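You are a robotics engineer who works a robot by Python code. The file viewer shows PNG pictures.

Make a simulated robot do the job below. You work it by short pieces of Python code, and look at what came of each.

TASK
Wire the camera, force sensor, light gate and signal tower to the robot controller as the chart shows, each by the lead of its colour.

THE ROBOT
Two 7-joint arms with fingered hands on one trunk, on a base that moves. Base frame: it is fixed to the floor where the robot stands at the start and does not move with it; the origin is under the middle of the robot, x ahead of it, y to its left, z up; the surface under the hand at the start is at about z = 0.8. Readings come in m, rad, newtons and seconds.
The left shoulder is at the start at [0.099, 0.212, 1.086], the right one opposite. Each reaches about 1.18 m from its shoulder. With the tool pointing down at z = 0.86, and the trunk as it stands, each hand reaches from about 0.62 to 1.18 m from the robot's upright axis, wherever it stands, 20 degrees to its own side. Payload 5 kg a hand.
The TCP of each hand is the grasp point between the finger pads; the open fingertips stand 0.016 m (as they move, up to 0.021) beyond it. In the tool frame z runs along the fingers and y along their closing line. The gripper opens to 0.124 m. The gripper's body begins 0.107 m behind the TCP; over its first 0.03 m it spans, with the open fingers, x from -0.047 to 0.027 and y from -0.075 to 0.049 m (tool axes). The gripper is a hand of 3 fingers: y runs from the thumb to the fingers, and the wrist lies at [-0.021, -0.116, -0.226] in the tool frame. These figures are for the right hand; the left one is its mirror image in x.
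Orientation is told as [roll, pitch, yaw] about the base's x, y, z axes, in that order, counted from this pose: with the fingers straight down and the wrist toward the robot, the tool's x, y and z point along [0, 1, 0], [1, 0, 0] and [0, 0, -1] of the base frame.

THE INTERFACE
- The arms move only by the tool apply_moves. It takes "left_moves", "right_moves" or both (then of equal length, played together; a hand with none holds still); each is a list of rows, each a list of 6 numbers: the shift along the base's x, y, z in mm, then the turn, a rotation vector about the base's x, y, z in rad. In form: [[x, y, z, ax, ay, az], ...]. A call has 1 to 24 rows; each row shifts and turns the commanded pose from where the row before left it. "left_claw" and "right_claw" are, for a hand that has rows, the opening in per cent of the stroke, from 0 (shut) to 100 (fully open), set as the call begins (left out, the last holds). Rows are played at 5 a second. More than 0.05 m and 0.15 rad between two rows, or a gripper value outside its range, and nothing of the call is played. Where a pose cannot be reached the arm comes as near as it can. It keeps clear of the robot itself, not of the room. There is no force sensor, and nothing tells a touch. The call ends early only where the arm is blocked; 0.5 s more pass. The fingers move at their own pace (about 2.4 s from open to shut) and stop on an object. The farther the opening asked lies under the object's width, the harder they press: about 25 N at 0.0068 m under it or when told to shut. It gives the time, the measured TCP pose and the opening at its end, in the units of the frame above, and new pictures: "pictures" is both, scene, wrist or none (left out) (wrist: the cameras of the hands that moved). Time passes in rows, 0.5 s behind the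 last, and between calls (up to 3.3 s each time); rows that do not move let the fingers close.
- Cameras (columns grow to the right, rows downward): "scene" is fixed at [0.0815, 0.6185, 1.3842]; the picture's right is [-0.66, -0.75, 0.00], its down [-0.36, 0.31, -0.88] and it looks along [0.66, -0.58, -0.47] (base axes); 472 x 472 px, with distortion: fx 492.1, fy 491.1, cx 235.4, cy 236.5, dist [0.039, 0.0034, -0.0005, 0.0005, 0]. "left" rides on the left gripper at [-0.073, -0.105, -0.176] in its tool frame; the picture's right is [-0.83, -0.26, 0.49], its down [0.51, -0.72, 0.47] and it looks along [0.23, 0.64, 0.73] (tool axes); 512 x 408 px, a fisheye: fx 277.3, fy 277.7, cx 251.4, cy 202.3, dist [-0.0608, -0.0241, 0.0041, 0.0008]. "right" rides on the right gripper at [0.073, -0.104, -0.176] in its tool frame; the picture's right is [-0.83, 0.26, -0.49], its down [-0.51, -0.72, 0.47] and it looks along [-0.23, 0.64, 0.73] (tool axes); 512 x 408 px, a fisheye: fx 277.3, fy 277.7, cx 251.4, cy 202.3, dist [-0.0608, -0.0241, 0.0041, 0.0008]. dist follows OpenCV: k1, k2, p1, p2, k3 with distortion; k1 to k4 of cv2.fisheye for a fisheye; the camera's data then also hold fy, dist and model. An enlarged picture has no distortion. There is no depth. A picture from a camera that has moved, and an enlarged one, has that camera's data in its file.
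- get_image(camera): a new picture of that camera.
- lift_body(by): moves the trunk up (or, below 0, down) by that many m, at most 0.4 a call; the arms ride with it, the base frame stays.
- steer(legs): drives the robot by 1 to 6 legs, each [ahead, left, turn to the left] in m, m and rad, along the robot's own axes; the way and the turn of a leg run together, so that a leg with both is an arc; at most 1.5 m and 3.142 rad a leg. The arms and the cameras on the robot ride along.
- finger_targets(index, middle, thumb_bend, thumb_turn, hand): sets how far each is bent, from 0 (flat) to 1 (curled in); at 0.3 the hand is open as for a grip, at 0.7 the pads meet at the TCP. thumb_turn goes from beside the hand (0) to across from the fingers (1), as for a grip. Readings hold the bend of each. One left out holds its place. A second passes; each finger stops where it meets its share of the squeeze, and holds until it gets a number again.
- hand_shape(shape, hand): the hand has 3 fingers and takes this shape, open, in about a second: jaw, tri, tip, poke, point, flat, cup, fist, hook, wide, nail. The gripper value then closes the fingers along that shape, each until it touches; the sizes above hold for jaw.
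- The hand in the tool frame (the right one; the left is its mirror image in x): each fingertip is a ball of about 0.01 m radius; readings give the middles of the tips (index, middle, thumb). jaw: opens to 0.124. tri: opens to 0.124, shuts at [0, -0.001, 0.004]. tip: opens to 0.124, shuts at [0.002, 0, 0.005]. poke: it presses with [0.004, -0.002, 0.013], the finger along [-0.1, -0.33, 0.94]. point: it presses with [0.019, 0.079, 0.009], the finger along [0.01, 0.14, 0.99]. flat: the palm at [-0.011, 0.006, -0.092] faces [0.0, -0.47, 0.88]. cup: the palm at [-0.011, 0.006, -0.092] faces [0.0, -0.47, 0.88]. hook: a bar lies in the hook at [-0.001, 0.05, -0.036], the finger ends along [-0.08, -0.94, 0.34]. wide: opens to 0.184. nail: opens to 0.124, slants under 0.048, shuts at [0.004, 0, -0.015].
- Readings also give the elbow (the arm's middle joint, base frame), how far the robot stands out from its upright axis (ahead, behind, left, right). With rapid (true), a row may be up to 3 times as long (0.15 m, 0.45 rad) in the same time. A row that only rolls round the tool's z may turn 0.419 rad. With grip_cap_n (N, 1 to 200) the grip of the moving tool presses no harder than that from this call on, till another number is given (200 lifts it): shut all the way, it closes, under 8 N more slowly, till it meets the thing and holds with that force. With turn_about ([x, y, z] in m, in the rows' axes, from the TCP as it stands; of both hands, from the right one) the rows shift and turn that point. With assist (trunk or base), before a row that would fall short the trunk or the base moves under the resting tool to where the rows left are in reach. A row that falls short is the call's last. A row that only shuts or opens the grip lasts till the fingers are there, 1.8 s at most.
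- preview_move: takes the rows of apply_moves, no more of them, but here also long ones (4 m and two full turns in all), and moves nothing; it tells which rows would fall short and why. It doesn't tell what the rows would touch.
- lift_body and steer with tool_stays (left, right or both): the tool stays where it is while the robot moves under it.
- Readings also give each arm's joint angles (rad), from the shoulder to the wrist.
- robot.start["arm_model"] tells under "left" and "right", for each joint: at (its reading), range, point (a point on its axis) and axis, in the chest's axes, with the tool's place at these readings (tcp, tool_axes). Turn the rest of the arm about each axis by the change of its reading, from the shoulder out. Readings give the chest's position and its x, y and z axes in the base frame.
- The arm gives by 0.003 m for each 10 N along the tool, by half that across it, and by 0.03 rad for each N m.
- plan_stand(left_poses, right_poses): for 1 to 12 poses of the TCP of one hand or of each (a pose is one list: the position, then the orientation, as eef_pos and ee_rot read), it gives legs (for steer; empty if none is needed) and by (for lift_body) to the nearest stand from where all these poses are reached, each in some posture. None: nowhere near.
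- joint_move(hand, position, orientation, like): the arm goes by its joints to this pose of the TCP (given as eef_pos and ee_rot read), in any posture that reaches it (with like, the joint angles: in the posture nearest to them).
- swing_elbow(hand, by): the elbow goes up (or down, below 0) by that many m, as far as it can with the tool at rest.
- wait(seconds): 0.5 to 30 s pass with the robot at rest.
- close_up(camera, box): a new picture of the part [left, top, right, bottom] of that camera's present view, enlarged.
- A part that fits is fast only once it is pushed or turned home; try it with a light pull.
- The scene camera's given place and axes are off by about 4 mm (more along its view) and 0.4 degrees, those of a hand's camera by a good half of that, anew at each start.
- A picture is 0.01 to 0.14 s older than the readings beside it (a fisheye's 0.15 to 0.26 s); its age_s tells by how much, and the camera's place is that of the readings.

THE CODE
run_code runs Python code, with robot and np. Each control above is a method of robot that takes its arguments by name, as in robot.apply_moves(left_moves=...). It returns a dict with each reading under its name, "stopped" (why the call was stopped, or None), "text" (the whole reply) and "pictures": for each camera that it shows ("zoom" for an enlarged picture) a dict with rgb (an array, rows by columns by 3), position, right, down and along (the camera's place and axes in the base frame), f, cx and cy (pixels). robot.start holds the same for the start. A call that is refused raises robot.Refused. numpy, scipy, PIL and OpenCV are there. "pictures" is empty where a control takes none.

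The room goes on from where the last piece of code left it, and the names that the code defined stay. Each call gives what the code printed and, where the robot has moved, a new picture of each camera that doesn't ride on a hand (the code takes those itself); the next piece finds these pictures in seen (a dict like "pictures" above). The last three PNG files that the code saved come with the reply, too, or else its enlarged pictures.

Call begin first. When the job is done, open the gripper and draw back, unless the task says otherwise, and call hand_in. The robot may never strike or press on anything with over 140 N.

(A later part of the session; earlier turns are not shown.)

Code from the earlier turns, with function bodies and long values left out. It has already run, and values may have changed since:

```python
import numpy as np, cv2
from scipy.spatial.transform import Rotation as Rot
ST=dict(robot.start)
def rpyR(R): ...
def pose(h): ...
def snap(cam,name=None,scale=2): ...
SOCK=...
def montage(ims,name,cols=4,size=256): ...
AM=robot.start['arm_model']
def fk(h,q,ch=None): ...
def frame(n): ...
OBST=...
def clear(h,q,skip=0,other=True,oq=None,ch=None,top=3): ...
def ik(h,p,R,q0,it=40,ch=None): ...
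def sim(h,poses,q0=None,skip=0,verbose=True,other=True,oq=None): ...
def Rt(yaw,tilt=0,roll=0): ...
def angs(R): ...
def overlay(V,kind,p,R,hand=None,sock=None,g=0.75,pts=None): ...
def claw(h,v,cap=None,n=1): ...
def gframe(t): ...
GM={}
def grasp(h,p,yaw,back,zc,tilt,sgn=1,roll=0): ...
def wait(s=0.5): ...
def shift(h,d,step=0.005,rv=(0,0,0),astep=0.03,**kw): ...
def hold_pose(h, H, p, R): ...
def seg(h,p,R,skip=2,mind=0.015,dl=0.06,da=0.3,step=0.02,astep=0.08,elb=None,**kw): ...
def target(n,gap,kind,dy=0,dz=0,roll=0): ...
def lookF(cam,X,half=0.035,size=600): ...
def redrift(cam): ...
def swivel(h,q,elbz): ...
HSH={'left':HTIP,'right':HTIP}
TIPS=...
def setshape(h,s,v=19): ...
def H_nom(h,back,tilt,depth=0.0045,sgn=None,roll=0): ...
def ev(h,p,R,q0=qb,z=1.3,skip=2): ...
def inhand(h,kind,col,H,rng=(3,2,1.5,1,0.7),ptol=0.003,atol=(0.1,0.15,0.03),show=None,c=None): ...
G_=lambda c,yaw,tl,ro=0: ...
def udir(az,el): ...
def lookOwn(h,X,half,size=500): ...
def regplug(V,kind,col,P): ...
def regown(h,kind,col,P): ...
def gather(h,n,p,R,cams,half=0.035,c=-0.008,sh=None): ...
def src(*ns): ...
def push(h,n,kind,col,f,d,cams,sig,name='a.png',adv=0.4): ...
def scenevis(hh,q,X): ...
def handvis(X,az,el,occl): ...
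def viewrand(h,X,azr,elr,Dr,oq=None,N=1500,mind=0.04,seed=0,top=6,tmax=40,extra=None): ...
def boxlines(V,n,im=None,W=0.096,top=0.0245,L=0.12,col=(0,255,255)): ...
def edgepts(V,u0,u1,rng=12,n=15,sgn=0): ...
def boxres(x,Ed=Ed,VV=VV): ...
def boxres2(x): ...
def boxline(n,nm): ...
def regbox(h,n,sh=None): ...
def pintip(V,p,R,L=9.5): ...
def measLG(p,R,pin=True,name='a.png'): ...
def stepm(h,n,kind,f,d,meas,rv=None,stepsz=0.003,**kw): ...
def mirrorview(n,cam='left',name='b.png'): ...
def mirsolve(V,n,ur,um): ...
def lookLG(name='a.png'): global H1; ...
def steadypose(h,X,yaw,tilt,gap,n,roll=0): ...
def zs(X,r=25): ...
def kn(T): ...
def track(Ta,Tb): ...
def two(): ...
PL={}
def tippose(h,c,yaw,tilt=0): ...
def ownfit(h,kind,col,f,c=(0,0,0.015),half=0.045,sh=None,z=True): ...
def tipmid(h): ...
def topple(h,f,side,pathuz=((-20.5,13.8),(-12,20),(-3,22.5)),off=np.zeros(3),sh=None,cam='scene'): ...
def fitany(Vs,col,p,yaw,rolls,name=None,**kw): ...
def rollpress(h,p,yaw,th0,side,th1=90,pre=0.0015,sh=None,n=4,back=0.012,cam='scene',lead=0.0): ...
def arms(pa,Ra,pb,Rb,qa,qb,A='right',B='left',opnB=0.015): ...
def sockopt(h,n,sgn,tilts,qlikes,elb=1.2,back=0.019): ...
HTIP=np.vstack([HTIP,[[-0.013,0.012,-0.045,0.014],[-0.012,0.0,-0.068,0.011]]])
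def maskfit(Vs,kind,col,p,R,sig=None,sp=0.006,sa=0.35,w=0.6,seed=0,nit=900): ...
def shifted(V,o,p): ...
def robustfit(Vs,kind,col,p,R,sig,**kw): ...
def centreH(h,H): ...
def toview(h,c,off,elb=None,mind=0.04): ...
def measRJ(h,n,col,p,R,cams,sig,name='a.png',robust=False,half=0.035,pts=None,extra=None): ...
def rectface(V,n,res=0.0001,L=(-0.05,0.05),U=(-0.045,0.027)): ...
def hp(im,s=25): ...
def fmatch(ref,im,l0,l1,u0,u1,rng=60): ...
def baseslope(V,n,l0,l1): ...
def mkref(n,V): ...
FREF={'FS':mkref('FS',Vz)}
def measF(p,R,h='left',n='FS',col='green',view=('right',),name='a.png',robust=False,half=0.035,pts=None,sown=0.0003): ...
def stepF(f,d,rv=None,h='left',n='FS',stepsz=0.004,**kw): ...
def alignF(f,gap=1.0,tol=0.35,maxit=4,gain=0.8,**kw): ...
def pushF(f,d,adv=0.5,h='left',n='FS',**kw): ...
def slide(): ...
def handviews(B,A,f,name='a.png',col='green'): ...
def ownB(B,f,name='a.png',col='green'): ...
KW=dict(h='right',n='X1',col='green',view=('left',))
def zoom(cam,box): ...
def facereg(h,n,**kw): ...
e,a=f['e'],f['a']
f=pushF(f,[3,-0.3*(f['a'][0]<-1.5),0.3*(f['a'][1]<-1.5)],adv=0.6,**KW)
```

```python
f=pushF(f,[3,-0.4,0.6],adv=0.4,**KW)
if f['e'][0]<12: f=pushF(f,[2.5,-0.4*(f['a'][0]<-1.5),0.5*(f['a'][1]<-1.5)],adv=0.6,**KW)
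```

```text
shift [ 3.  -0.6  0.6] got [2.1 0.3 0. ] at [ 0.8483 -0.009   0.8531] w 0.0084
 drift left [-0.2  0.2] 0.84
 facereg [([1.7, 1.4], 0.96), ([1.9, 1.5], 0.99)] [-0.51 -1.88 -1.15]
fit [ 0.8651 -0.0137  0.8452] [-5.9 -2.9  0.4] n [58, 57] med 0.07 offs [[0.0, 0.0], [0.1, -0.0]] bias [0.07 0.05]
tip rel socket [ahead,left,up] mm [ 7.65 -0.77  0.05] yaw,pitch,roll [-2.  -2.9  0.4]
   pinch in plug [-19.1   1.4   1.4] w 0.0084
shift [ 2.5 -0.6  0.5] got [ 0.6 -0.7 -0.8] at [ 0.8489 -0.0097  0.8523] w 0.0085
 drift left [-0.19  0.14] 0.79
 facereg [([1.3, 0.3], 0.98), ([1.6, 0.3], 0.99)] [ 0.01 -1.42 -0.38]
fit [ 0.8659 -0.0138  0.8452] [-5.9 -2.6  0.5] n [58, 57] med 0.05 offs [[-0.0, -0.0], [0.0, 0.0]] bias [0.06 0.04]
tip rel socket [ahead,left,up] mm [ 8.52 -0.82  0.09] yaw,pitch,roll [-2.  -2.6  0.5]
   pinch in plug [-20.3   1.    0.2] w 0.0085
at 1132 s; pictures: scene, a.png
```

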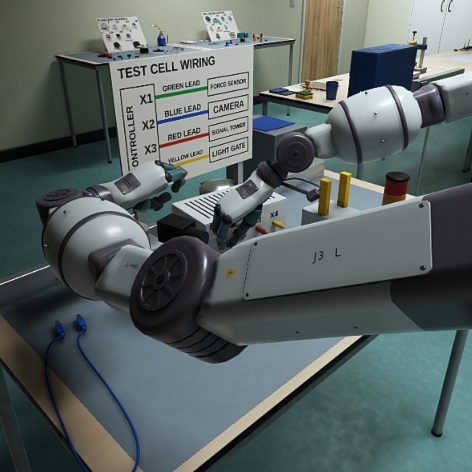

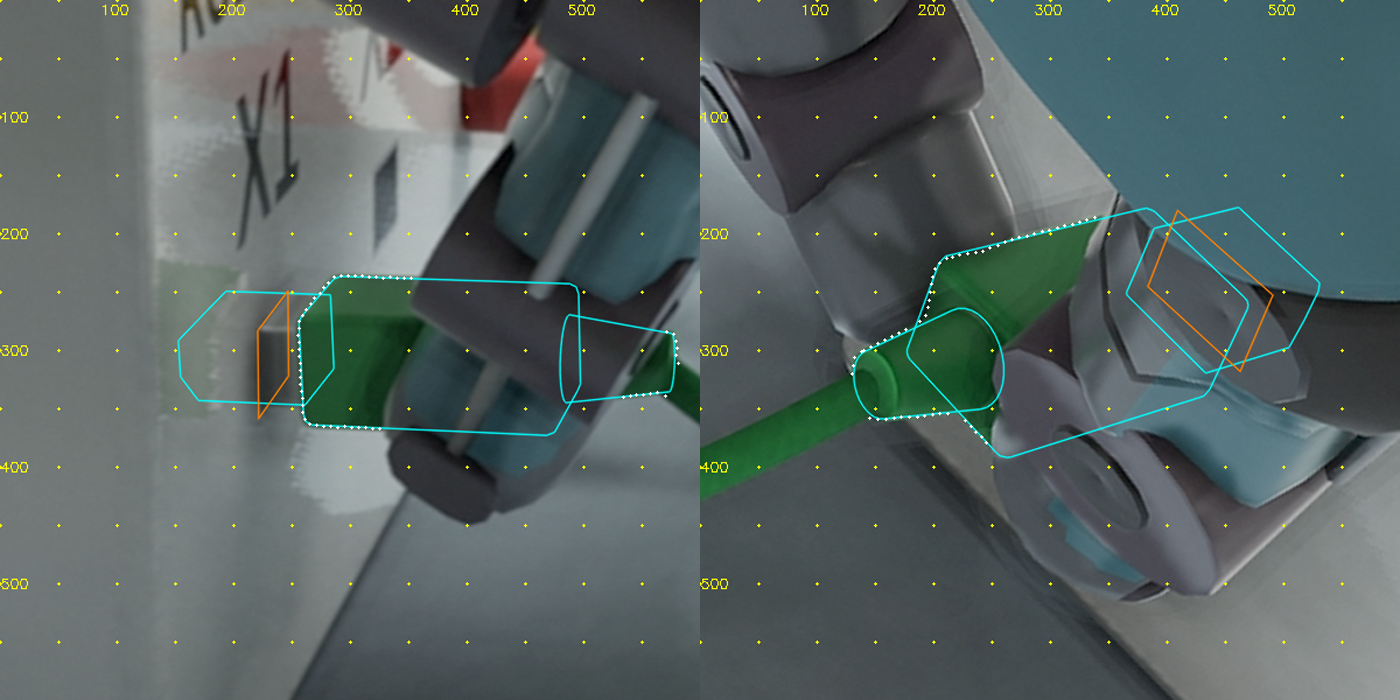

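```python
f=pushF(f,[2.5,-0.5,0.5],adv=0.9,**KW)
```

```text
shift [ 2.5 -0.7  0.5] got [ 2.9 -1.4 -0.2] at [ 0.8518 -0.0111  0.8521] w 0.0085
 drift left [ 0.22 -0.35] 0.66
 facereg [([0.8, -0.2], 0.98), ([1.1, -0.2], 0.99)] [ 0.2  -0.89 -0.01]
fit [ 0.8699 -0.0142  0.8451] [-5.2 -2.6  0.4] n [58, 57] med 0.07 offs [[-0.0, -0.0], [0.0, 0.1]] bias [0.08 0.05]
tip rel socket [ahead,left,up] mm [12.5  -0.74 -0.03] yaw,pitch,roll [-1.2 -2.6  0.4]
   pinch in plug [-21.2   0.1   0.1] w 0.0085
at 1133 s; pictures: scene, a.png
```

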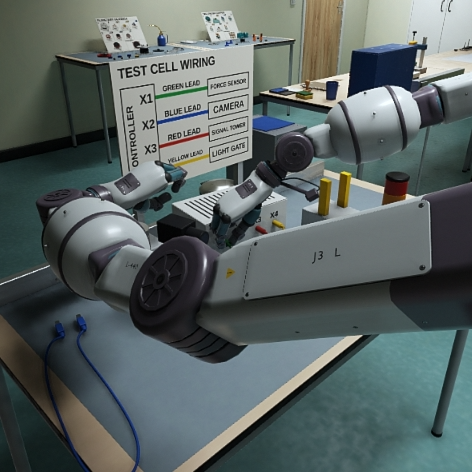

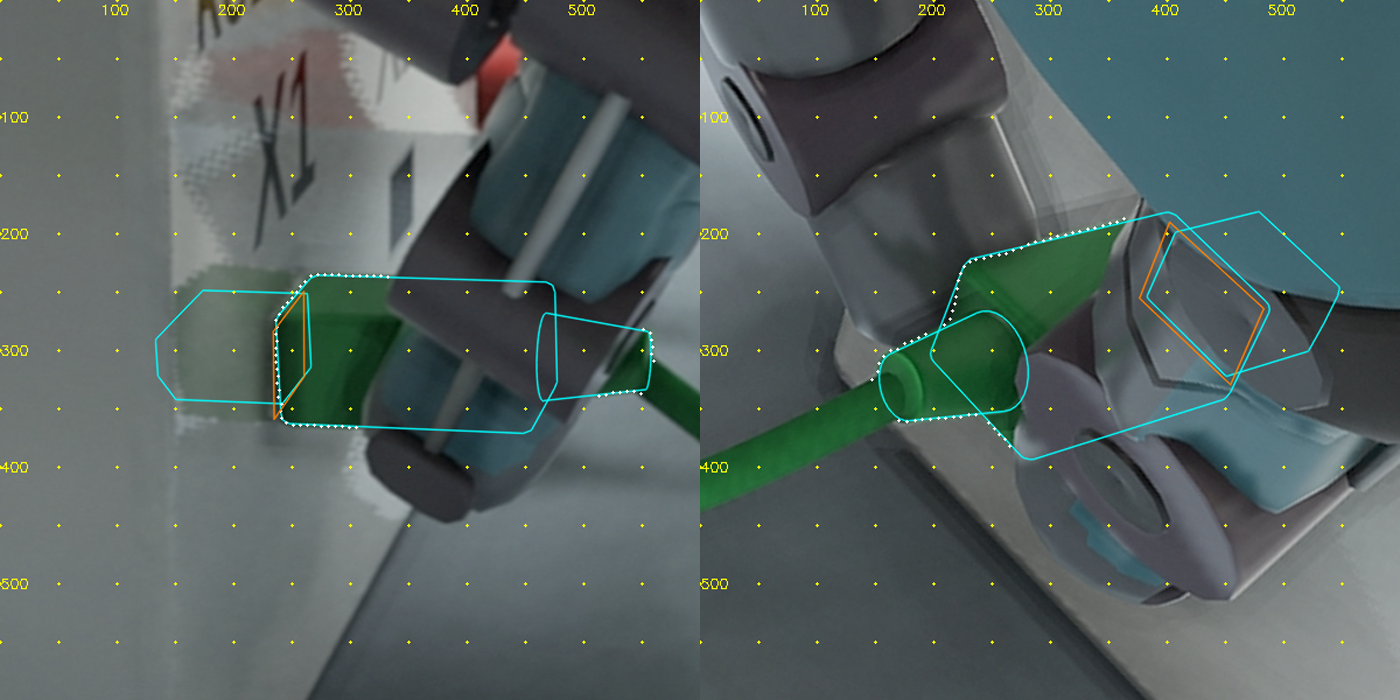

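```python
f=pushF(f,[1,0,0.2],adv=0.3,**KW)
f=pushF(f,[-6,1.5,-1.0],adv=0,**KW)
claw('right',0,cap=4); wait(0.5)
f=pushF(f,[-3,0,0],adv=0,**KW)
```

```text
shift [ 1.  -0.1  0.2] got [0.2 0.  0.3] at [ 0.852  -0.0111  0.8524] w 0.0084
 drift left [-0.06  0.11] 0.65
 facereg [([0.9, -0.2], 0.98), ([1.2, -0.3], 0.99)] [ 0.23 -0.98  0.01]
fit [ 0.87   -0.0143  0.8452] [-5.1 -3.   0.2] n [58, 58] med 0.08 offs [[-0.0, -0.0], [0.0, 0.1]] bias [0.08 0.06]
tip rel socket [ahead,left,up] mm [12.58 -0.79 -0.01] yaw,pitch,roll [-1.1 -3.   0.2]
   pinch in plug [-21.1   0.2   0.2] w 0.0084
shift [-5.9  1.9 -1. ] got [-1.   0.5 -0.3] at [ 0.851  -0.0106  0.8521] w 0.0081
 drift left [ 0.61 -0.83] 0.71
 facereg [([1.4, 0.3], 0.98), ([1.6, 0.3], 0.99)] [ 0.02 -1.47 -0.39]
fit [ 0.8701 -0.0143  0.8449] [-4.7 -2.5  0.1] n [57, 56] med 0.07 offs [[-0.0, 0.0], [0.1, 0.0]] bias [0.09 0.06]
tip rel socket [ahead,left,up] mm [12.69 -0.66 -0.17] yaw,pitch,roll [-0.7 -2.5  0.1]
   pinch in plug [-21.3   0.5   0.8] w 0.0081
shift [-3.   0.2  0. ] got [-1.3 -1.2 -0.8] at [ 0.8499 -0.0115  0.8517] w 0.0102
 drift left [ 0.29 -0.27] 0.73
 facereg [([0.1, 0.7], 0.98), ([0.4, 0.7], 0.99)] [-0.3  -0.31 -0.48]
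fit [ 0.8701 -0.0141  0.8448] [-4.3 -2.  -0.3] n [56, 60] med 0.05 offs [[-0.0, -0.0], [-0.0, 0.1]] bias [0.07 0.04]
tip rel socket [ahead,left,up] mm [12.74 -0.42 -0.14] yaw,pitch,roll [-0.3 -2.  -0.3]
   pinch in plug [-20.5  -1.1   0.7] w 0.0102
at 1138 s; pictures: scene, a.png
```

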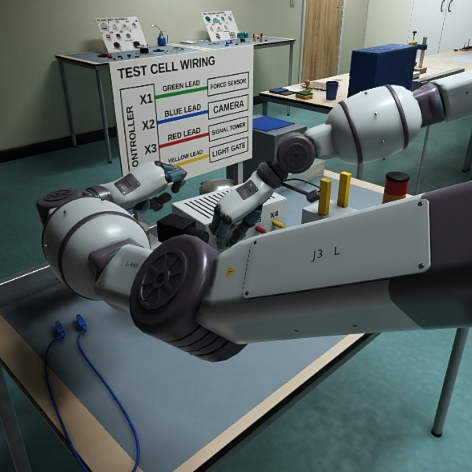

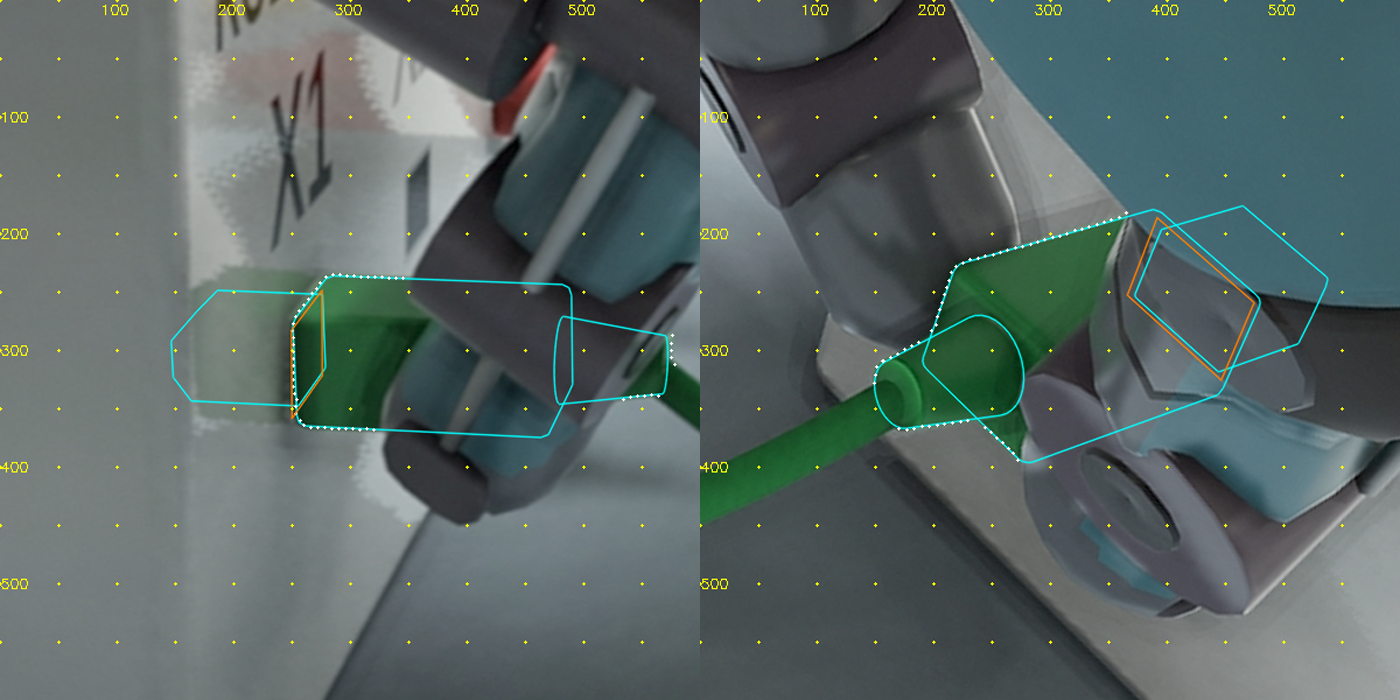

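```python
f=pushF(f,[-2.5,0,0],adv=0,**KW)
shift('right',frame('X1')@[0.002,0,0]); claw('right',22,cap=200); wait(0.5)
shift('right',[-0.012,0,0.04],step=0.008)
print(OBST['red3'],OBST['grnFS'])
redrift('left'); Va=lookF('left',np.array(SOCK['X1'])+[-0.015,0,0],0.04); Vb=lookF('scene',np.array(SOCK['X1'])+[-0.015,0,0],0.04)
montage([Va['rgb'],Vb['rgb']],'a.png',2,600)
```

```text
shift [-2.5  0.2  0. ] got [-2.7  0.2  0.4] at [ 0.8472 -0.0113  0.8521] w 0.0098
 drift left [ 0.21 -0.13] 0.82
 facereg [([0.4, 0.5], 0.98), ([0.6, 0.5], 0.99)] [-0.18 -0.53 -0.39]
fit [ 0.8702 -0.0143  0.8448] [-4.3 -1.6 -0.7] n [55, 56] med 0.04 offs [[-0.0, -0.0], [-0.0, 0.0]] bias [0.02 0.07]
tip rel socket [ahead,left,up] mm [12.83 -0.57 -0.06] yaw,pitch,roll [-0.3 -1.6 -0.7]
   pinch in plug [-22.8  -1.3   1.8] w 0.0098
shift [ 2.  -0.1  0. ] got [1.4 1.7 1. ] at [ 0.8486 -0.0096  0.8531] w 0.01
shift [-12.   0.  40.] got [-11.8   0.2  38.8] at [ 0.8368 -0.0095  0.8922] w 0.025
('box', array([ 0.8409, -0.12  ,  0.8445]), array([[ 0.9976,  0.0698,  0.    ],
       [-0.0698,  0.9976, -0.    ],
       [-0.    ,  0.    ,  1.    ]]), array([0.022 , 0.0065, 0.0065])) ('box', array([0.8819, 0.1594, 0.8445]), array([[ 0.9985, -0.055 ,  0.    ],
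       [ 0.055 ,  0.9985,  0.    ],
       [ 0.    ,  0.    ,  1.    ]]), array([0.022 , 0.0075, 0.006 ]))
 drift left [-0.31  0.38] 0.99
at 1145 s; pictures: scene, a.png
```

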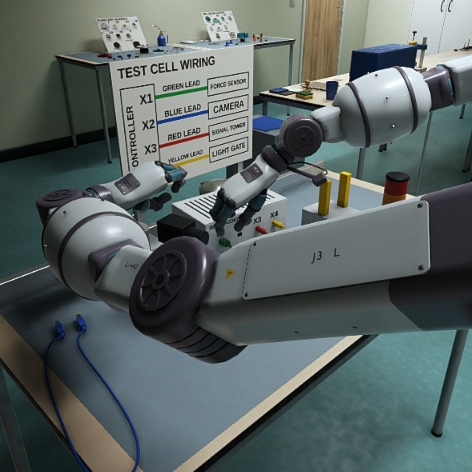

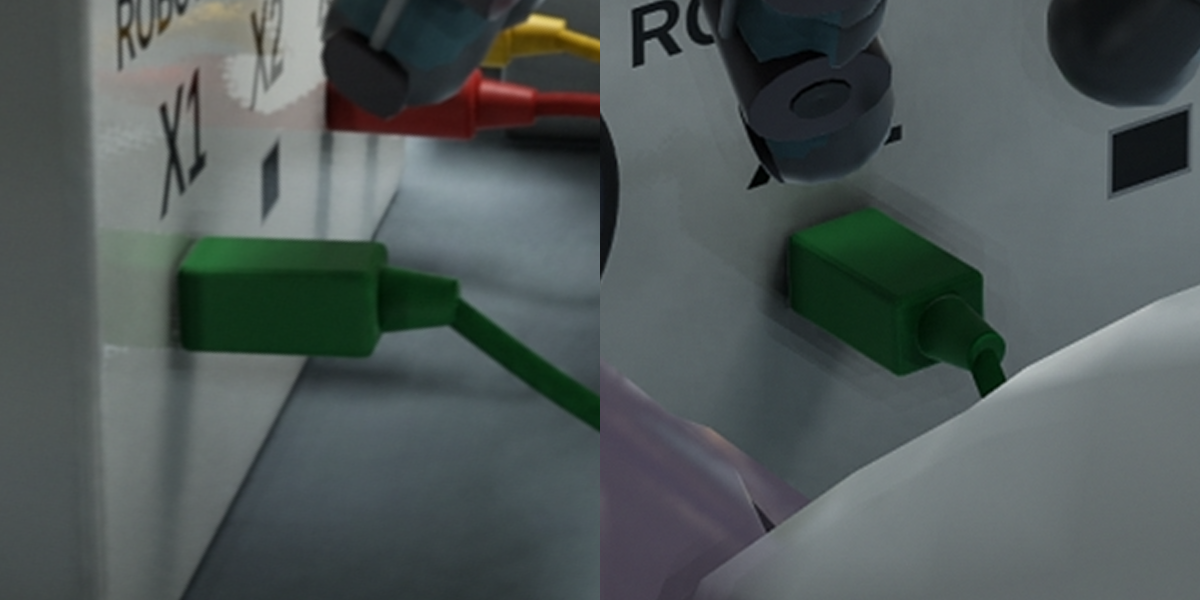

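```python
F=frame('X1'); OBST['grn1']=('box',np.array(SOCK['X1'])+F@[-0.022,0,0],F,np.array([0.022,0.0075,0.006]))
p,R=pose('right'); seg('right',p+[-0.07,-0.01,0.09],R)
for tilt in (18,24,30):
  for h,sg in (('right',-1),('left',1)):
    H=H_nom(h,0.020,tilt,0,sg); pT,RT=target('CAM',-0.013,'rj'); t,Q=hold_pose(h,H,pT,RT)
    seed=np.array([1.473,0.775,-1.258,1.922,1.368,-0.843,-0.611]) if h=='right' else np.array([1.801,0.494,-1.473,1.326,2.0,-1.189,-0.728])
    q,er=ik(h,t,Q,seed,it=100); q=swivel(h,q,1.15)
    print(h,tilt,t.round(3),np.degrees(rpyR(Q)).round(0),'%.4f'%er,q.round(2),clear(h,q,0,False,top=3))
print({k:(o[0],np.round(o[1],3)) for k,o in OBST.items()})
```

```text
right [ 0.7678 -0.0214  0.9832] [-23.2  -4.2  82.9] w 0.025 q [1.991, 0.712, -1.848, 1.772, 1.463, -0.508, -0.456] elb [0.4383, -0.4978, 1.2984] t 1147.3
  clear [(0.105, 'camhead', 'hand4'), (0.112, 'lefthand4', 'hand5')]
right 18 [0.688 0.151 0.85 ] [-18.  -4. 103.] 0.0000 [ 1.63  0.43 -1.62  1.6   1.52 -0.66 -0.82] [(0.001, 'camhead', 'hand9'), (0.002, 'cambox', 'hand0'), (0.028, 'tower', 'fore3')]
left 18 [0.697 0.152 0.831] [ 18.  -4. -71.] 0.0000 [ 1.46  0.96 -1.48  1.86  1.14 -0.59 -0.37] [(-0.008, 'camhead', 'hand9'), (-0.004, 'cambox', 'hand5'), (0.034, 'table', 'hand0')]
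right 24 [0.687 0.151 0.85 ] [-24.  -4. 103.] 0.0000 [ 1.63  0.46 -1.65  1.66  1.38 -0.57 -0.75] [(0.002, 'cambox', 'hand0'), (0.015, 'camhead', 'hand9'), (0.023, 'tower', 'fore3')]
left 24 [0.699 0.152 0.832] [ 24.  -4. -71.] 0.0000 [ 1.44  0.97 -1.49  1.91  0.94 -0.56 -0.25] [(-0.002, 'cambox', 'hand5'), (0.003, 'camhead', 'hand9'), (0.034, 'table', 'hand0')]
right 30 [0.687 0.151 0.849] [-30.  -4. 103.] 0.0000 [ 1.63  0.48 -1.68  1.72  1.19 -0.49 -0.65] [(0.002, 'cambox', 'hand0'), (0.021, 'tower', 'fore3'), (0.027, 'camhead', 'hand8')]
left 30 [0.7   0.153 0.833] [ 30.  -4. -72.] 0.0000 [ 1.43  0.98 -1.52  1.94  0.7  -0.53 -0.11] [(0.001, 'cambox', 'hand5'), (0.014, 'camhead', 'hand9'), (0.034, 'table', 'hand0')]
{'ctrl': ('box', array([ 0.937, -0.098,  0.848])), 'cambox': ('box', array([0.762, 0.172, 0.834])), 'camhead': ('box', array([0.752, 0.17 , 0.976])), 'campost': ('box', array([0.765, 0.172, 0.91 ])), 'fs': ('box', array([0.961, 0.163, 0.834])), 'fsdisc': ('box', array([0.96 , 0.164, 0.88 ])), 'lg': ('box', array([ 0.776, -0.301,  0.834])), 'lgp': ('box', array([ 0.776, -0.301,  0.911])), 'st': ('box', array([ 0.595, -0.27 ,  0.834])), 'tower': ('box', array([ 0.595, -0.269,  0.94 ])), 'chart': ('box', array([ 1.06 , -0.077,  1.03 ])), 'rail': ('box', array([ 1.06 , -0.1  ,  0.822])), 'table': ('box', array([ 0.8  , -0.095,  0.775])), 'scenecam': ('box', array([0.082, 0.618, 1.385])), 'red3': ('box', array([ 0.841, -0.12 ,  0.844])), 'redST': ('box', array([ 0.514, -0.274,  0.844])), 'yel4': ('box', array([ 0.837, -0.174,  0.844])), 'yelLG': ('box', array([ 0.695, -0.298,  0.844])), 'grnFS': ('box', array([0.882, 0.159, 0.844])), 'grn1': ('box', array([ 0.848, -0.012,  0.845]))}
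at 1147 s; pictures: scene
```

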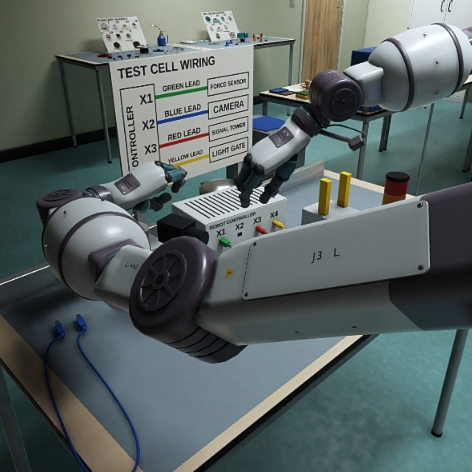

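```python
import linecache
ks=sorted([k for k in linecache.cache if k.startswith('code')],key=lambda k:int(k[4:])); print(ks[0],ks[-1],len(ks))
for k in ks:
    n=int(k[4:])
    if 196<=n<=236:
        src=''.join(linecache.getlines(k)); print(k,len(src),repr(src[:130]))
```

```text
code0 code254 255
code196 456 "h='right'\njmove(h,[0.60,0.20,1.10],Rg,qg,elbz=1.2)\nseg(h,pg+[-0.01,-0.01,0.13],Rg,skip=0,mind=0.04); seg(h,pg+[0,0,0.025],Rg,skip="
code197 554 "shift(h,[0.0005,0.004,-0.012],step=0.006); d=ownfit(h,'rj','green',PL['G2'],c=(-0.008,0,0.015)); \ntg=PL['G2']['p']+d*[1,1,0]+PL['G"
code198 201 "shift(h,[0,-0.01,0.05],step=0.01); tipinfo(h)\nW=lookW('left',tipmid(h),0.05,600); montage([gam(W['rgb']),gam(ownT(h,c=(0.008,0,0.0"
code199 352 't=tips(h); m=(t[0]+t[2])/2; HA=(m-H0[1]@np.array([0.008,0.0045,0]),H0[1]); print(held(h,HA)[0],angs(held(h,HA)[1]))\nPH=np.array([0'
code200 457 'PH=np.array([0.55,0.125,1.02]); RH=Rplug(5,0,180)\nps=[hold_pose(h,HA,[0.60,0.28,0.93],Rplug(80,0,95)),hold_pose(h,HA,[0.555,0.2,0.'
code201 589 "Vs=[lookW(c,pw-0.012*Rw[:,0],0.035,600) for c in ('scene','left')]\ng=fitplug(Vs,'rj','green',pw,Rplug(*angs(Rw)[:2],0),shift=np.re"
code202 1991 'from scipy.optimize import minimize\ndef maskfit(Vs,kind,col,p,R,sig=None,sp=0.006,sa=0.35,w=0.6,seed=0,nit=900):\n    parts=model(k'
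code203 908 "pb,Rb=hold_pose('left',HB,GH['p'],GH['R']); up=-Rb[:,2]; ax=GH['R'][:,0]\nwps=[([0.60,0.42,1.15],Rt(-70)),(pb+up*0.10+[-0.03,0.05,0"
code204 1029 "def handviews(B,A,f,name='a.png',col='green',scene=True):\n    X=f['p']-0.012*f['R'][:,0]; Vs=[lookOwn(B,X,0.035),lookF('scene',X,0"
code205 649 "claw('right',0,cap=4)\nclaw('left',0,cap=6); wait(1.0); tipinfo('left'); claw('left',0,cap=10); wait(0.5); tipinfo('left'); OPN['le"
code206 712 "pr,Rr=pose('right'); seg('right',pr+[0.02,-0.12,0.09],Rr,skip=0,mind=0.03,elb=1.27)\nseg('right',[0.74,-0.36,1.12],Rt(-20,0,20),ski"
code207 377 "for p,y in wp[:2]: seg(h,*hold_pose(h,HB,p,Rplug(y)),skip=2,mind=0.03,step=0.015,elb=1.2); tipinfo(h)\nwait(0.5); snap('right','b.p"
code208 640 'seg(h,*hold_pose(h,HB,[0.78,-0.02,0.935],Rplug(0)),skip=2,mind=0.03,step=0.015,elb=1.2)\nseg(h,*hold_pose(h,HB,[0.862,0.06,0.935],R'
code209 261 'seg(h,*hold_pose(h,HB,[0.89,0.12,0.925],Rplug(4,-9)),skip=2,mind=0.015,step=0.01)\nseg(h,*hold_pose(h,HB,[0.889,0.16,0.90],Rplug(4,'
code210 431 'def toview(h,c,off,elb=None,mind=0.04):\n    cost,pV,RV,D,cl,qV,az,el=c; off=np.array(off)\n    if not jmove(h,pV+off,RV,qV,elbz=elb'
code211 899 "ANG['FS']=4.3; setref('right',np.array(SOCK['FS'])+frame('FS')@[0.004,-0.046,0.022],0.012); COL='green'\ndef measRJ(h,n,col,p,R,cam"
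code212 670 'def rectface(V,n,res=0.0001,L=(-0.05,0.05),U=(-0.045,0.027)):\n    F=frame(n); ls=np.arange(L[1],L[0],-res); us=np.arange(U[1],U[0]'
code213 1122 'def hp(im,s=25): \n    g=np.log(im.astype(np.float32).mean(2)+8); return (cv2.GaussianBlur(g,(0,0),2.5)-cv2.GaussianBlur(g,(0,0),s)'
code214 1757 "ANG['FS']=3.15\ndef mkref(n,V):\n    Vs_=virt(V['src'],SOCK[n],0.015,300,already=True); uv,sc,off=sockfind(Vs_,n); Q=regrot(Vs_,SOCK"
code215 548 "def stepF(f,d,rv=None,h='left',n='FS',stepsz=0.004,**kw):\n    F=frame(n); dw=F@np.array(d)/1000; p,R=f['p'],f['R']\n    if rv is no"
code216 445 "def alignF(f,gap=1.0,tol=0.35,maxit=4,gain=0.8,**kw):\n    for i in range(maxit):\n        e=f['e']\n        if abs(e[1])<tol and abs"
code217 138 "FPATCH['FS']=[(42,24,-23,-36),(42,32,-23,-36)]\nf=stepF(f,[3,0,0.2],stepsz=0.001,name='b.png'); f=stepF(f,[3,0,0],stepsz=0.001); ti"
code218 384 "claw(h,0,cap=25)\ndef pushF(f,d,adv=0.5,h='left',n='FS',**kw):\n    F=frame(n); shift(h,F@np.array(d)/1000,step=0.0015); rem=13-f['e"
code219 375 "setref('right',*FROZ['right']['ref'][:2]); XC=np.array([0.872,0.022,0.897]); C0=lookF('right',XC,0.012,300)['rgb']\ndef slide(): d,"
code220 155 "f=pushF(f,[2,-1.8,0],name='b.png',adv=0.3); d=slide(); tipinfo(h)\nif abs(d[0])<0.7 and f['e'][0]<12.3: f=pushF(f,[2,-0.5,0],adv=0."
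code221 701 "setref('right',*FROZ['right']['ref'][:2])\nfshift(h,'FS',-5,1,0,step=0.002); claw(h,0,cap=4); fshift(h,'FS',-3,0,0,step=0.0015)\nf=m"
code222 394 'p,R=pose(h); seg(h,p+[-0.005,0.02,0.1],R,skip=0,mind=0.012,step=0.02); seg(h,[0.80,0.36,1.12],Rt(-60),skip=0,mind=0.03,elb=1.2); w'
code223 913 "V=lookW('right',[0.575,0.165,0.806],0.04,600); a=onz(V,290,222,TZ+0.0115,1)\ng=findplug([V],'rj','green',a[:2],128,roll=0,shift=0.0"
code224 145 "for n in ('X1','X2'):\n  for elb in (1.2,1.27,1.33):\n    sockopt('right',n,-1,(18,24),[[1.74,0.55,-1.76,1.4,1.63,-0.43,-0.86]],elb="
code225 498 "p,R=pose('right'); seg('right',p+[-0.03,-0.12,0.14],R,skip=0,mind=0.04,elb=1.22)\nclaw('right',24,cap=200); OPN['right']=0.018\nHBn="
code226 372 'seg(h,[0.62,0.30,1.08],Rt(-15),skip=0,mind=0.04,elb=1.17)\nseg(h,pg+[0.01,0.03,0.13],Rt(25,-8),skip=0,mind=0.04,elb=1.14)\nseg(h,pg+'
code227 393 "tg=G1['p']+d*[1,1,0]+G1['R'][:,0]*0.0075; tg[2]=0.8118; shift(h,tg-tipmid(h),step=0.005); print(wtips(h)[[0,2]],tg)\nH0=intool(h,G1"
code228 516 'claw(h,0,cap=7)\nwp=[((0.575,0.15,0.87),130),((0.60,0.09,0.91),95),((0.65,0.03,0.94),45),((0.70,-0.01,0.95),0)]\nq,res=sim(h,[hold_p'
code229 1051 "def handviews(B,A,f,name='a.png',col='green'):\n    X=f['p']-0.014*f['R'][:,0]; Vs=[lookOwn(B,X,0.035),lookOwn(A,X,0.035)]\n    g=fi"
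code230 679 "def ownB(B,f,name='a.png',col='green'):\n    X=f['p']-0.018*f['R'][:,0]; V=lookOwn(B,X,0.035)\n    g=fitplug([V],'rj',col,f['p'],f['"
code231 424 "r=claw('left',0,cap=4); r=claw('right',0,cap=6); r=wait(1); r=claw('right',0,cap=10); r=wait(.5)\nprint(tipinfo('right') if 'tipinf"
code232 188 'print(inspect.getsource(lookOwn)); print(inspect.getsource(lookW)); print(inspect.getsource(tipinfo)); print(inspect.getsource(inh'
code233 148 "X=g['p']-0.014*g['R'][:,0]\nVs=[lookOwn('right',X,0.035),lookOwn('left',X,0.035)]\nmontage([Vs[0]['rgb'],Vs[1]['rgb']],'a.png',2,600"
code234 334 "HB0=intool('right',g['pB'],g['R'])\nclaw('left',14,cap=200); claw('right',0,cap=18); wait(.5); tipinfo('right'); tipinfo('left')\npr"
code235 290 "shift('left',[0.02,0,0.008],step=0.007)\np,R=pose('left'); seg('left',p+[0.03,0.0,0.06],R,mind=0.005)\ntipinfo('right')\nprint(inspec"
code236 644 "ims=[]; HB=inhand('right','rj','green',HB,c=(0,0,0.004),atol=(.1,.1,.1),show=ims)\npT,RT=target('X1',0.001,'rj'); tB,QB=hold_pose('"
at 1147 s; pictures: none, as the robot has not moved
```

```python
redrift('scene'); V3=lookF('scene',np.array(SOCK['X3'])+[0,0,0.005],0.06,700); im3=rectface(V3,'X3'); FREF['X3']=hp(im3)
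p,R=pose('left'); qV1=np.array(ST['left_joint angles']); VIEWX=(p.copy(),R.copy(),qV1)
seg('left',p+[-0.01,0.01,0.1],R,skip=0,mind=0.035)
f2=PL['B2']; yaw=angs(f2['R'])[0]; print(f2['p'],angs(f2['R']),PL['B1']['p'],angs(PL['B1']['R']))
GMs=GM['left']; GM['left']=gframe(TIPS['tip']); pg,Rg=grasp('left',f2['p'],yaw,-0.007,0.8115,-22,1); GM['left']=GMs
print(pg,np.degrees(rpyR(Rg)))
for seed in ([1.801,0.494,-1.473,1.326,2.0,-1.189,-0.728],):
    q,er=ik('left',pg,Rg,np.array(seed),it=100)
    for e in (1.05,1.1,1.15,1.2):
        q2=swivel('left',q,e); print(e,er,q2.round(2),clear('left',q2,0,True,top=3))
print(np.array(AM['left']['range']).round(2).tolist())
montage([im3],'a.png',1,700)
```

```text
drift scene [-0.04 -0.02] 0.99
left [0.9098 0.0908 1.0781] [  46.4  -47.5 -119.5] w 0.0064 q [1.396, 0.469, -0.738, 0.927, 2.466, -1.253, -2.005] elb [0.439, 0.4057, 1.0887] t 1150.4
  clear [(0.068, 'camhead', 'hand13'), (0.109, 'chart', 'hand3')]
[0.8535 0.3508 0.8073] [-10.8  -0.1  91.4] [0.8612 0.3885 0.8073] [-12.7   0.1  86. ]
[0.8631 0.3484 0.8153] [-22.1403  -1.4121 -96.5195]
1.05 0.058469588622328636 [ 1.57  0.27 -0.19  0.17  0.8  -1.8  -1.78] [(0.033, 'table', 'hand0'), (0.046, 'cambox', 'hand4'), (0.086, 'camhead', 'hand8')]
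1.1 0.058469588622328636 [ 1.57  0.27 -0.19  0.17  0.8  -1.8  -1.78] [(0.033, 'table', 'hand0'), (0.046, 'cambox', 'hand4'), (0.086, 'camhead', 'hand8')]
1.15 0.058469588622328636 [ 1.57  0.27 -0.19  0.17  0.8  -1.8  -1.78] [(0.033, 'table', 'hand0'), (0.046, 'cambox', 'hand4'), (0.086, 'camhead', 'hand8')]
1.2 0.058469588622328636 [ 1.72  0.32 -2.28  0.18  2.84 -1.65 -1.81] [(0.033, 'table', 'hand0'), (0.046, 'cambox', 'hand4'), (0.086, 'camhead', 'hand8')]
[[-1.15, 2.97], [-0.4, 2.57], [-2.57, 2.57], [0.03, 2.51], [-2.86, 2.86], [-2.01, 2.01], [-3.0, 3.0]]
at 1150 s; pictures: scene, a.png
```

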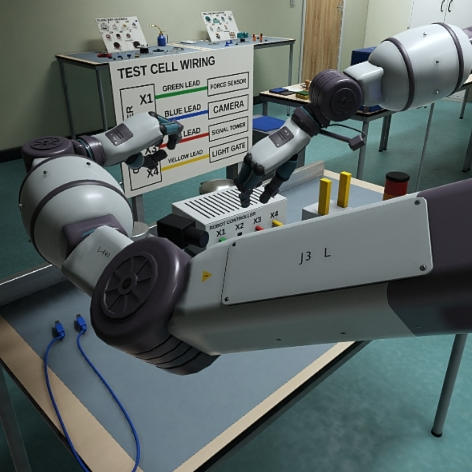

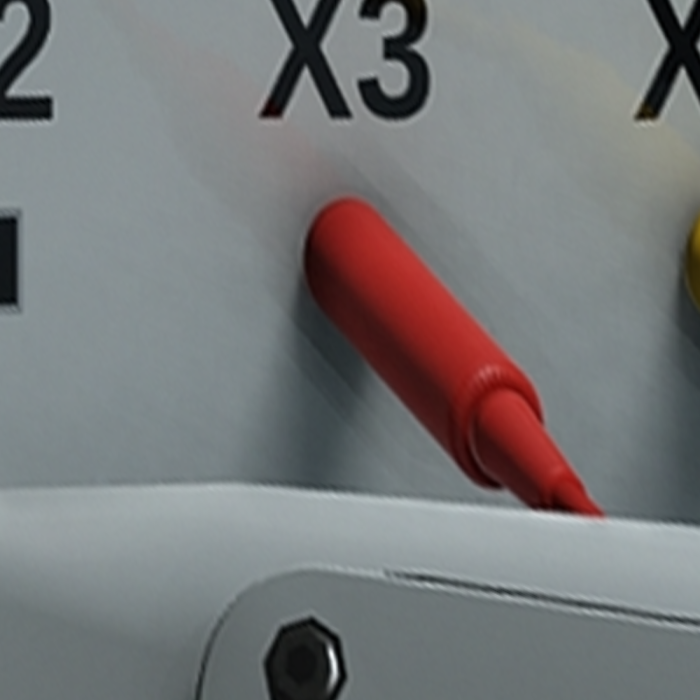

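```python
GMs=GM['left']; HSs=HSH['left']; GM['left']=gframe(TIPS['tip']); HSH['left']=HTIP
print(HTIP.round(3).tolist()); print(TIPS['tip'],TIPS['nail'])
for ta in (-16,-12,-8,-4,0,5):
    pg,Rg=grasp('left',f2['p'],yaw,-0.007,0.8115,ta,1)
    q,er=ik('left',pg,Rg,np.array([1.801,0.494,-1.473,1.326,2.0,-1.189,-0.728]),it=200)
    print(ta,'%.4f'%er,q.round(2),fk('left',q)[2][3].round(2),clear('left',q,0,False,top=2))
GM['left']=GMs; HSH['left']=HSs
```

```text
[[0.0, 0.017, 0.005, 0.01], [0.0, -0.017, 0.003, 0.01], [0.0, 0.031, -0.022, 0.016], [0.0, -0.028, -0.025, 0.016], [0.003, 0.042, -0.05, 0.016], [-0.013, 0.036, -0.042, 0.014], [0.0, -0.038, -0.06, 0.02], [0.0, -0.04, -0.09, 0.026], [-0.005, 0.03, -0.09, 0.028], [-0.01, 0.012, -0.125, 0.038], [-0.01, -0.04, -0.125, 0.038], [-0.015, -0.065, -0.16, 0.044], [-0.02, -0.09, -0.195, 0.046], [0.078, -0.112, -0.186, 0.03], [0.045, -0.105, -0.19, 0.02], [-0.013, 0.012, -0.045, 0.014], [-0.012, 0.0, -0.068, 0.011]]
[[-0.0022  0.0158  0.0054]
 [ 0.      0.      0.    ]
 [-0.0002 -0.0175  0.0037]] [[-0.0058  0.016  -0.0152]
 [ 0.      0.      0.    ]
 [-0.003  -0.0172 -0.0165]]
-16 0.0418 [ 1.6   0.31 -0.71  0.16  1.35 -1.72 -1.82] [0.5  0.34 1.16] [(0.009, 'table', 'hand0'), (0.053, 'cambox', 'hand4')]
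-12 0.0398 [ 1.63  0.49 -1.46  0.48  2.1  -1.54 -1.73] [0.47 0.41 1.16] [(0.009, 'table', 'hand0'), (0.053, 'cambox', 'hand4')]
-8 0.0200 [ 1.64  0.35 -1.44  0.17  2.1  -1.61 -1.91] [0.5  0.34 1.16] [(0.005, 'table', 'hand0'), (0.062, 'cambox', 'hand4')]
-4 0.0093 [ 1.64  0.36 -1.41  0.18  2.1  -1.59 -1.95] [0.49 0.35 1.16] [(0.003, 'table', 'hand0'), (0.067, 'cambox', 'hand4')]
0 0.0001 [ 1.62  0.42 -1.38  0.28  2.1  -1.54 -1.95] [0.49 0.37 1.16] [(0.001, 'table', 'hand0'), (0.071, 'cambox', 'hand4')]
5 0.0000 [ 1.58  0.56 -1.35  0.55  2.1  -1.41 -1.9 ] [0.45 0.43 1.15] [(0.002, 'table', 'hand0'), (0.07, 'cambox', 'hand4')]
at 1150 s; pictures: none, as the robot has not moved
```

```python
def handsph(h,t,Q,opn,S=None):
    S=(HTIP if S is None else S).copy(); S[[0,2],1]+=opn/2; S[[1,3],1]-=opn/2; S[[4,5],1]+=opn/4; S[6,1]-=opn/4
    if h=='left': S[:,0]*=-1
    return t+S[:,:3]@Q.T,S[:,3]
GMs=GM['left']; GM['left']=gframe(TIPS['tip'])
for ta in (-22,-10,0,5,10):
    pg,Rg=grasp('left',[0,0,0],0,-0.007,0.0045,ta,1); Rr=Rot.from_euler('x',-90,degrees=True).as_matrix()
    CA,rA=handsph('left',Rr@pg,Rr@Rg,0)
    out=[]
    for tb in (8,17,21,25):
        t,Q=hold_pose('right',H_nom('right',0.0205,tb,0,sgn=-1),np.zeros(3),np.eye(3)); CB,rB=handsph('right',t,Q,0.018)
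        D=np.linalg.norm(CA[:,None]-CB[None],axis=-1)-rA[:,None]-rB[None]; i,j=np.unravel_index(D.argmin(),D.shape); out.append((tb,round(D[i,j]*1000,1),int(i),int(j)))
    print(ta,(Rr@Rg)[:,2].round(2),(Rr@Rg)[:,1].round(2),out)
pg,Rg=grasp('left',f2['p'],yaw,-0.007,0.8115,-18,1); GM['left']=GMs
r=robot.plan_stand(left_poses=[[*map(float,pg),*map(float,rpyR(Rg))]]); print(r['text'][:500])
print({k:ST[k] for k in ST if 'chest' in k or 'out' in k or 'ahead' in k or 'trunk' in k})
```

```text
-22 [-0.37 -0.93  0.05] [0.07 0.02 1.  ] [(8, np.float64(8.6), 2, 5), (17, np.float64(14.9), 2, 2), (21, np.float64(16.8), 2, 2), (25, np.float64(17.3), 1, 0)]
-10 [-0.17 -0.98  0.05] [0.07 0.04 1.  ] [(8, np.float64(3.7), 2, 5), (17, np.float64(9.1), 2, 2), (21, np.float64(11.0), 2, 2), (25, np.float64(13.0), 2, 2)]
0 [ 0.   -1.    0.05] [0.06 0.05 1.  ] [(8, np.float64(-0.3), 2, 2), (17, np.float64(4.2), 2, 2), (21, np.float64(6.1), 2, 2), (25, np.float64(8.0), 2, 2)]
5 [ 0.09 -0.99  0.05] [0.06 0.06 1.  ] [(8, np.float64(-2.7), 2, 2), (17, np.float64(1.7), 2, 2), (21, np.float64(3.7), 2, 2), (25, np.float64(5.6), 2, 2)]
10 [ 0.17 -0.98  0.05] [0.05 0.06 1.  ] [(8, np.float64(-5.1), 2, 2), (17, np.float64(-0.7), 2, 2), (21, np.float64(1.3), 2, 2), (25, np.float64(3.2), 2, 2)]
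legs: [[0.225, 0.0, 0.0]]
by: -0.1
{'trunk travel left (down, up)': [-0.485, 0.079], 'stands out': [0.936, 0.26, 0.498, 0.586], 'chest position': [0.037, -0.0003, 1.3044], 'chest axes': [[0.9295, 0.0, -0.3687], [0.0, 1.0, 0.0], [0.3687, 0.0, 0.9295]], "left joints allow a turn about the tool's z of": [1.396, -1.92], "right joints allow a turn about the tool's z of": [0.0, -2.967], 'left hand out of reach, approached as far as the arm can': 'row 1'}
at 1150 s; pictures: scene
```

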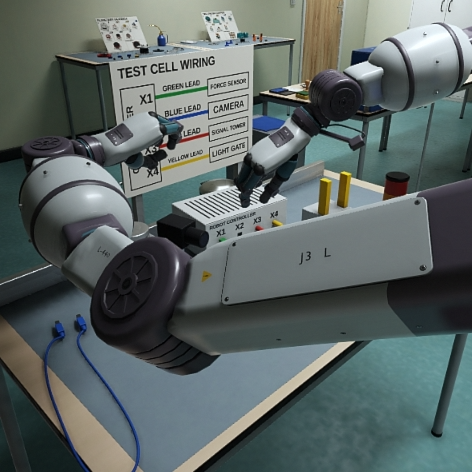

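```python
h='left'
GMs=GM['left']; GM['left']=gframe(TIPS['tip']); pg0,Rg0=grasp('left',f2['p'],yaw,-0.007,0.8115,0,1); pg1,Rg1=grasp('left',f2['p'],yaw,-0.007,0.8115,-14,1); GM['left']=GMs
q,res=sim(h,[([0.86,0.22,1.13],Rt(-100,20)),([0.78,0.38,1.10],Rt(-97,5)),([0.78,0.38,0.98],Rt(-97,0)),(pg0+[0,0,0.05],Rg0),(pg0,Rg0)])
```

```text
[0.86 0.22 1.13] err 0.000 path (0.098, 'camhead', 'hand13') end [(0.137, 'camhead', 'hand2'), (0.175, 'chart', 'hand5'), (0.18, 'righthand9', 'hand4')] q [ 1.79  0.75 -1.17  1.28  1.9  -1.32 -1.38] elb [0.43 0.51 1.25]
[0.78 0.38 1.1 ] err 0.000 path (0.129, 'camhead', 'hand2') end [(0.164, 'scenecam', 'upper4'), (0.173, 'camhead', 'hand2'), (0.216, 'campost', 'hand2')] q [ 1.76  0.93 -1.19  1.23  2.01 -1.56 -1.4 ] elb [0.37 0.57 1.25]
[0.78 0.38 0.98] err 0.000 path (0.122, 'camhead', 'hand4') end [(0.122, 'camhead', 'hand4'), (0.156, 'campost', 'hand4'), (0.163, 'cambox', 'hand2')] q [ 1.65  0.87 -1.24  1.13  2.   -1.52 -1.48] elb [0.38 0.56 1.21]
[0.8615 0.3487 0.8661] err 0.000 path (0.071, 'table', 'hand0') end [(0.071, 'table', 'hand0'), (0.081, 'cambox', 'hand2'), (0.103, 'fs', 'hand5')] q [ 1.62  0.53 -1.25  0.51  1.99 -1.54 -1.8 ] elb [0.47 0.42 1.17]
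[0.8615 0.3487 0.8161] err 0.000 path (0.021, 'table', 'hand0') end [(0.021, 'table', 'hand0'), (0.071, 'cambox', 'hand4'), (0.096, 'fs', 'hand4')] q [ 1.61  0.41 -1.26  0.28  1.98 -1.55 -1.95] elb [0.48 0.37 1.16]
at 1150 s; pictures: none, as the robot has not moved
```

```python
seg(h,[0.86,0.22,1.13],Rt(-100,20),skip=0,mind=0.04,elb=1.17)
seg(h,[0.78,0.38,1.08],Rt(-97,5),skip=0,mind=0.04,elb=1.17)
setshape(h,'tip',15)
seg(h,[0.80,0.37,0.96],Rt(-97,0),skip=0,mind=0.04,elb=1.17); wait(0.5)
p,R=pose(h); r=robot.preview_move(left_moves=[list(map(float,np.r_[(pg1-p)*1000,Rot.from_matrix(Rg1@R.T).as_rotvec()]))]); print(r['text'][:600])
V=lookOwn(h,[0.845,0.37,0.807],0.06,700); Vs_=lookF('scene',[0.845,0.37,0.807],0.06,700)
ims=[]
for W in (V,Vs_):
    im=overlay(W,'rj',PL['B1']['p'],PL['B1']['R']); W2=dict(W); W2['rgb']=im; ims.append(overlay(W2,'rj',PL['B2']['p'],PL['B2']['R'],g=1))
montage(ims,'a.png',2,700); snap('left','b.png');0
```

```text
left [0.8591 0.2211 1.1294] [ 20.1  -0.2 -99.8] w 0.0064 q [1.573, 0.634, -0.74, 1.285, 1.618, -1.529, -1.339] elb [0.4362, 0.4747, 1.1734] t 1156.1
  clear [(0.137, 'camhead', 'hand2'), (0.177, 'chart', 'hand5')]
left [0.7806 0.3781 1.0806] [  5.3   0.1 -97.3] w 0.0064 q [1.491, 0.812, -0.696, 1.237, 1.723, -1.749, -1.356] elb [0.3783, 0.5433, 1.1662] t 1160.2
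  clear [(0.162, 'camhead', 'hand2'), (0.204, 'campost', 'hand2')]
left [0.7992 0.3698 0.9604] [  0.   -0.2 -96.8] w 0.0177 q [1.428, 0.717, -0.757, 1.052, 1.663, -1.7, -1.464] elb [0.3965, 0.5062, 1.1312] t 1166.7
  clear [(0.106, 'camhead', 'hand4'), (0.134, 'cambox', 'hand0')]
left hand would fall short: row 1 (row 1: the arm is stretched; short by 0.052 m and 0.087 rad; the last pose is in reach with the trunk moved by -0.1 m; with assist the robot looks for a place from which the rows are in reach)
left fingertips at the last pose, as now bent (base frame): [[0.857, 0.33, 0.812], [0.89, 0.353, 0.867], [0.864, 0.369, 0.811]]
at 1167 s; pictures: scene, a.png, b.png
```

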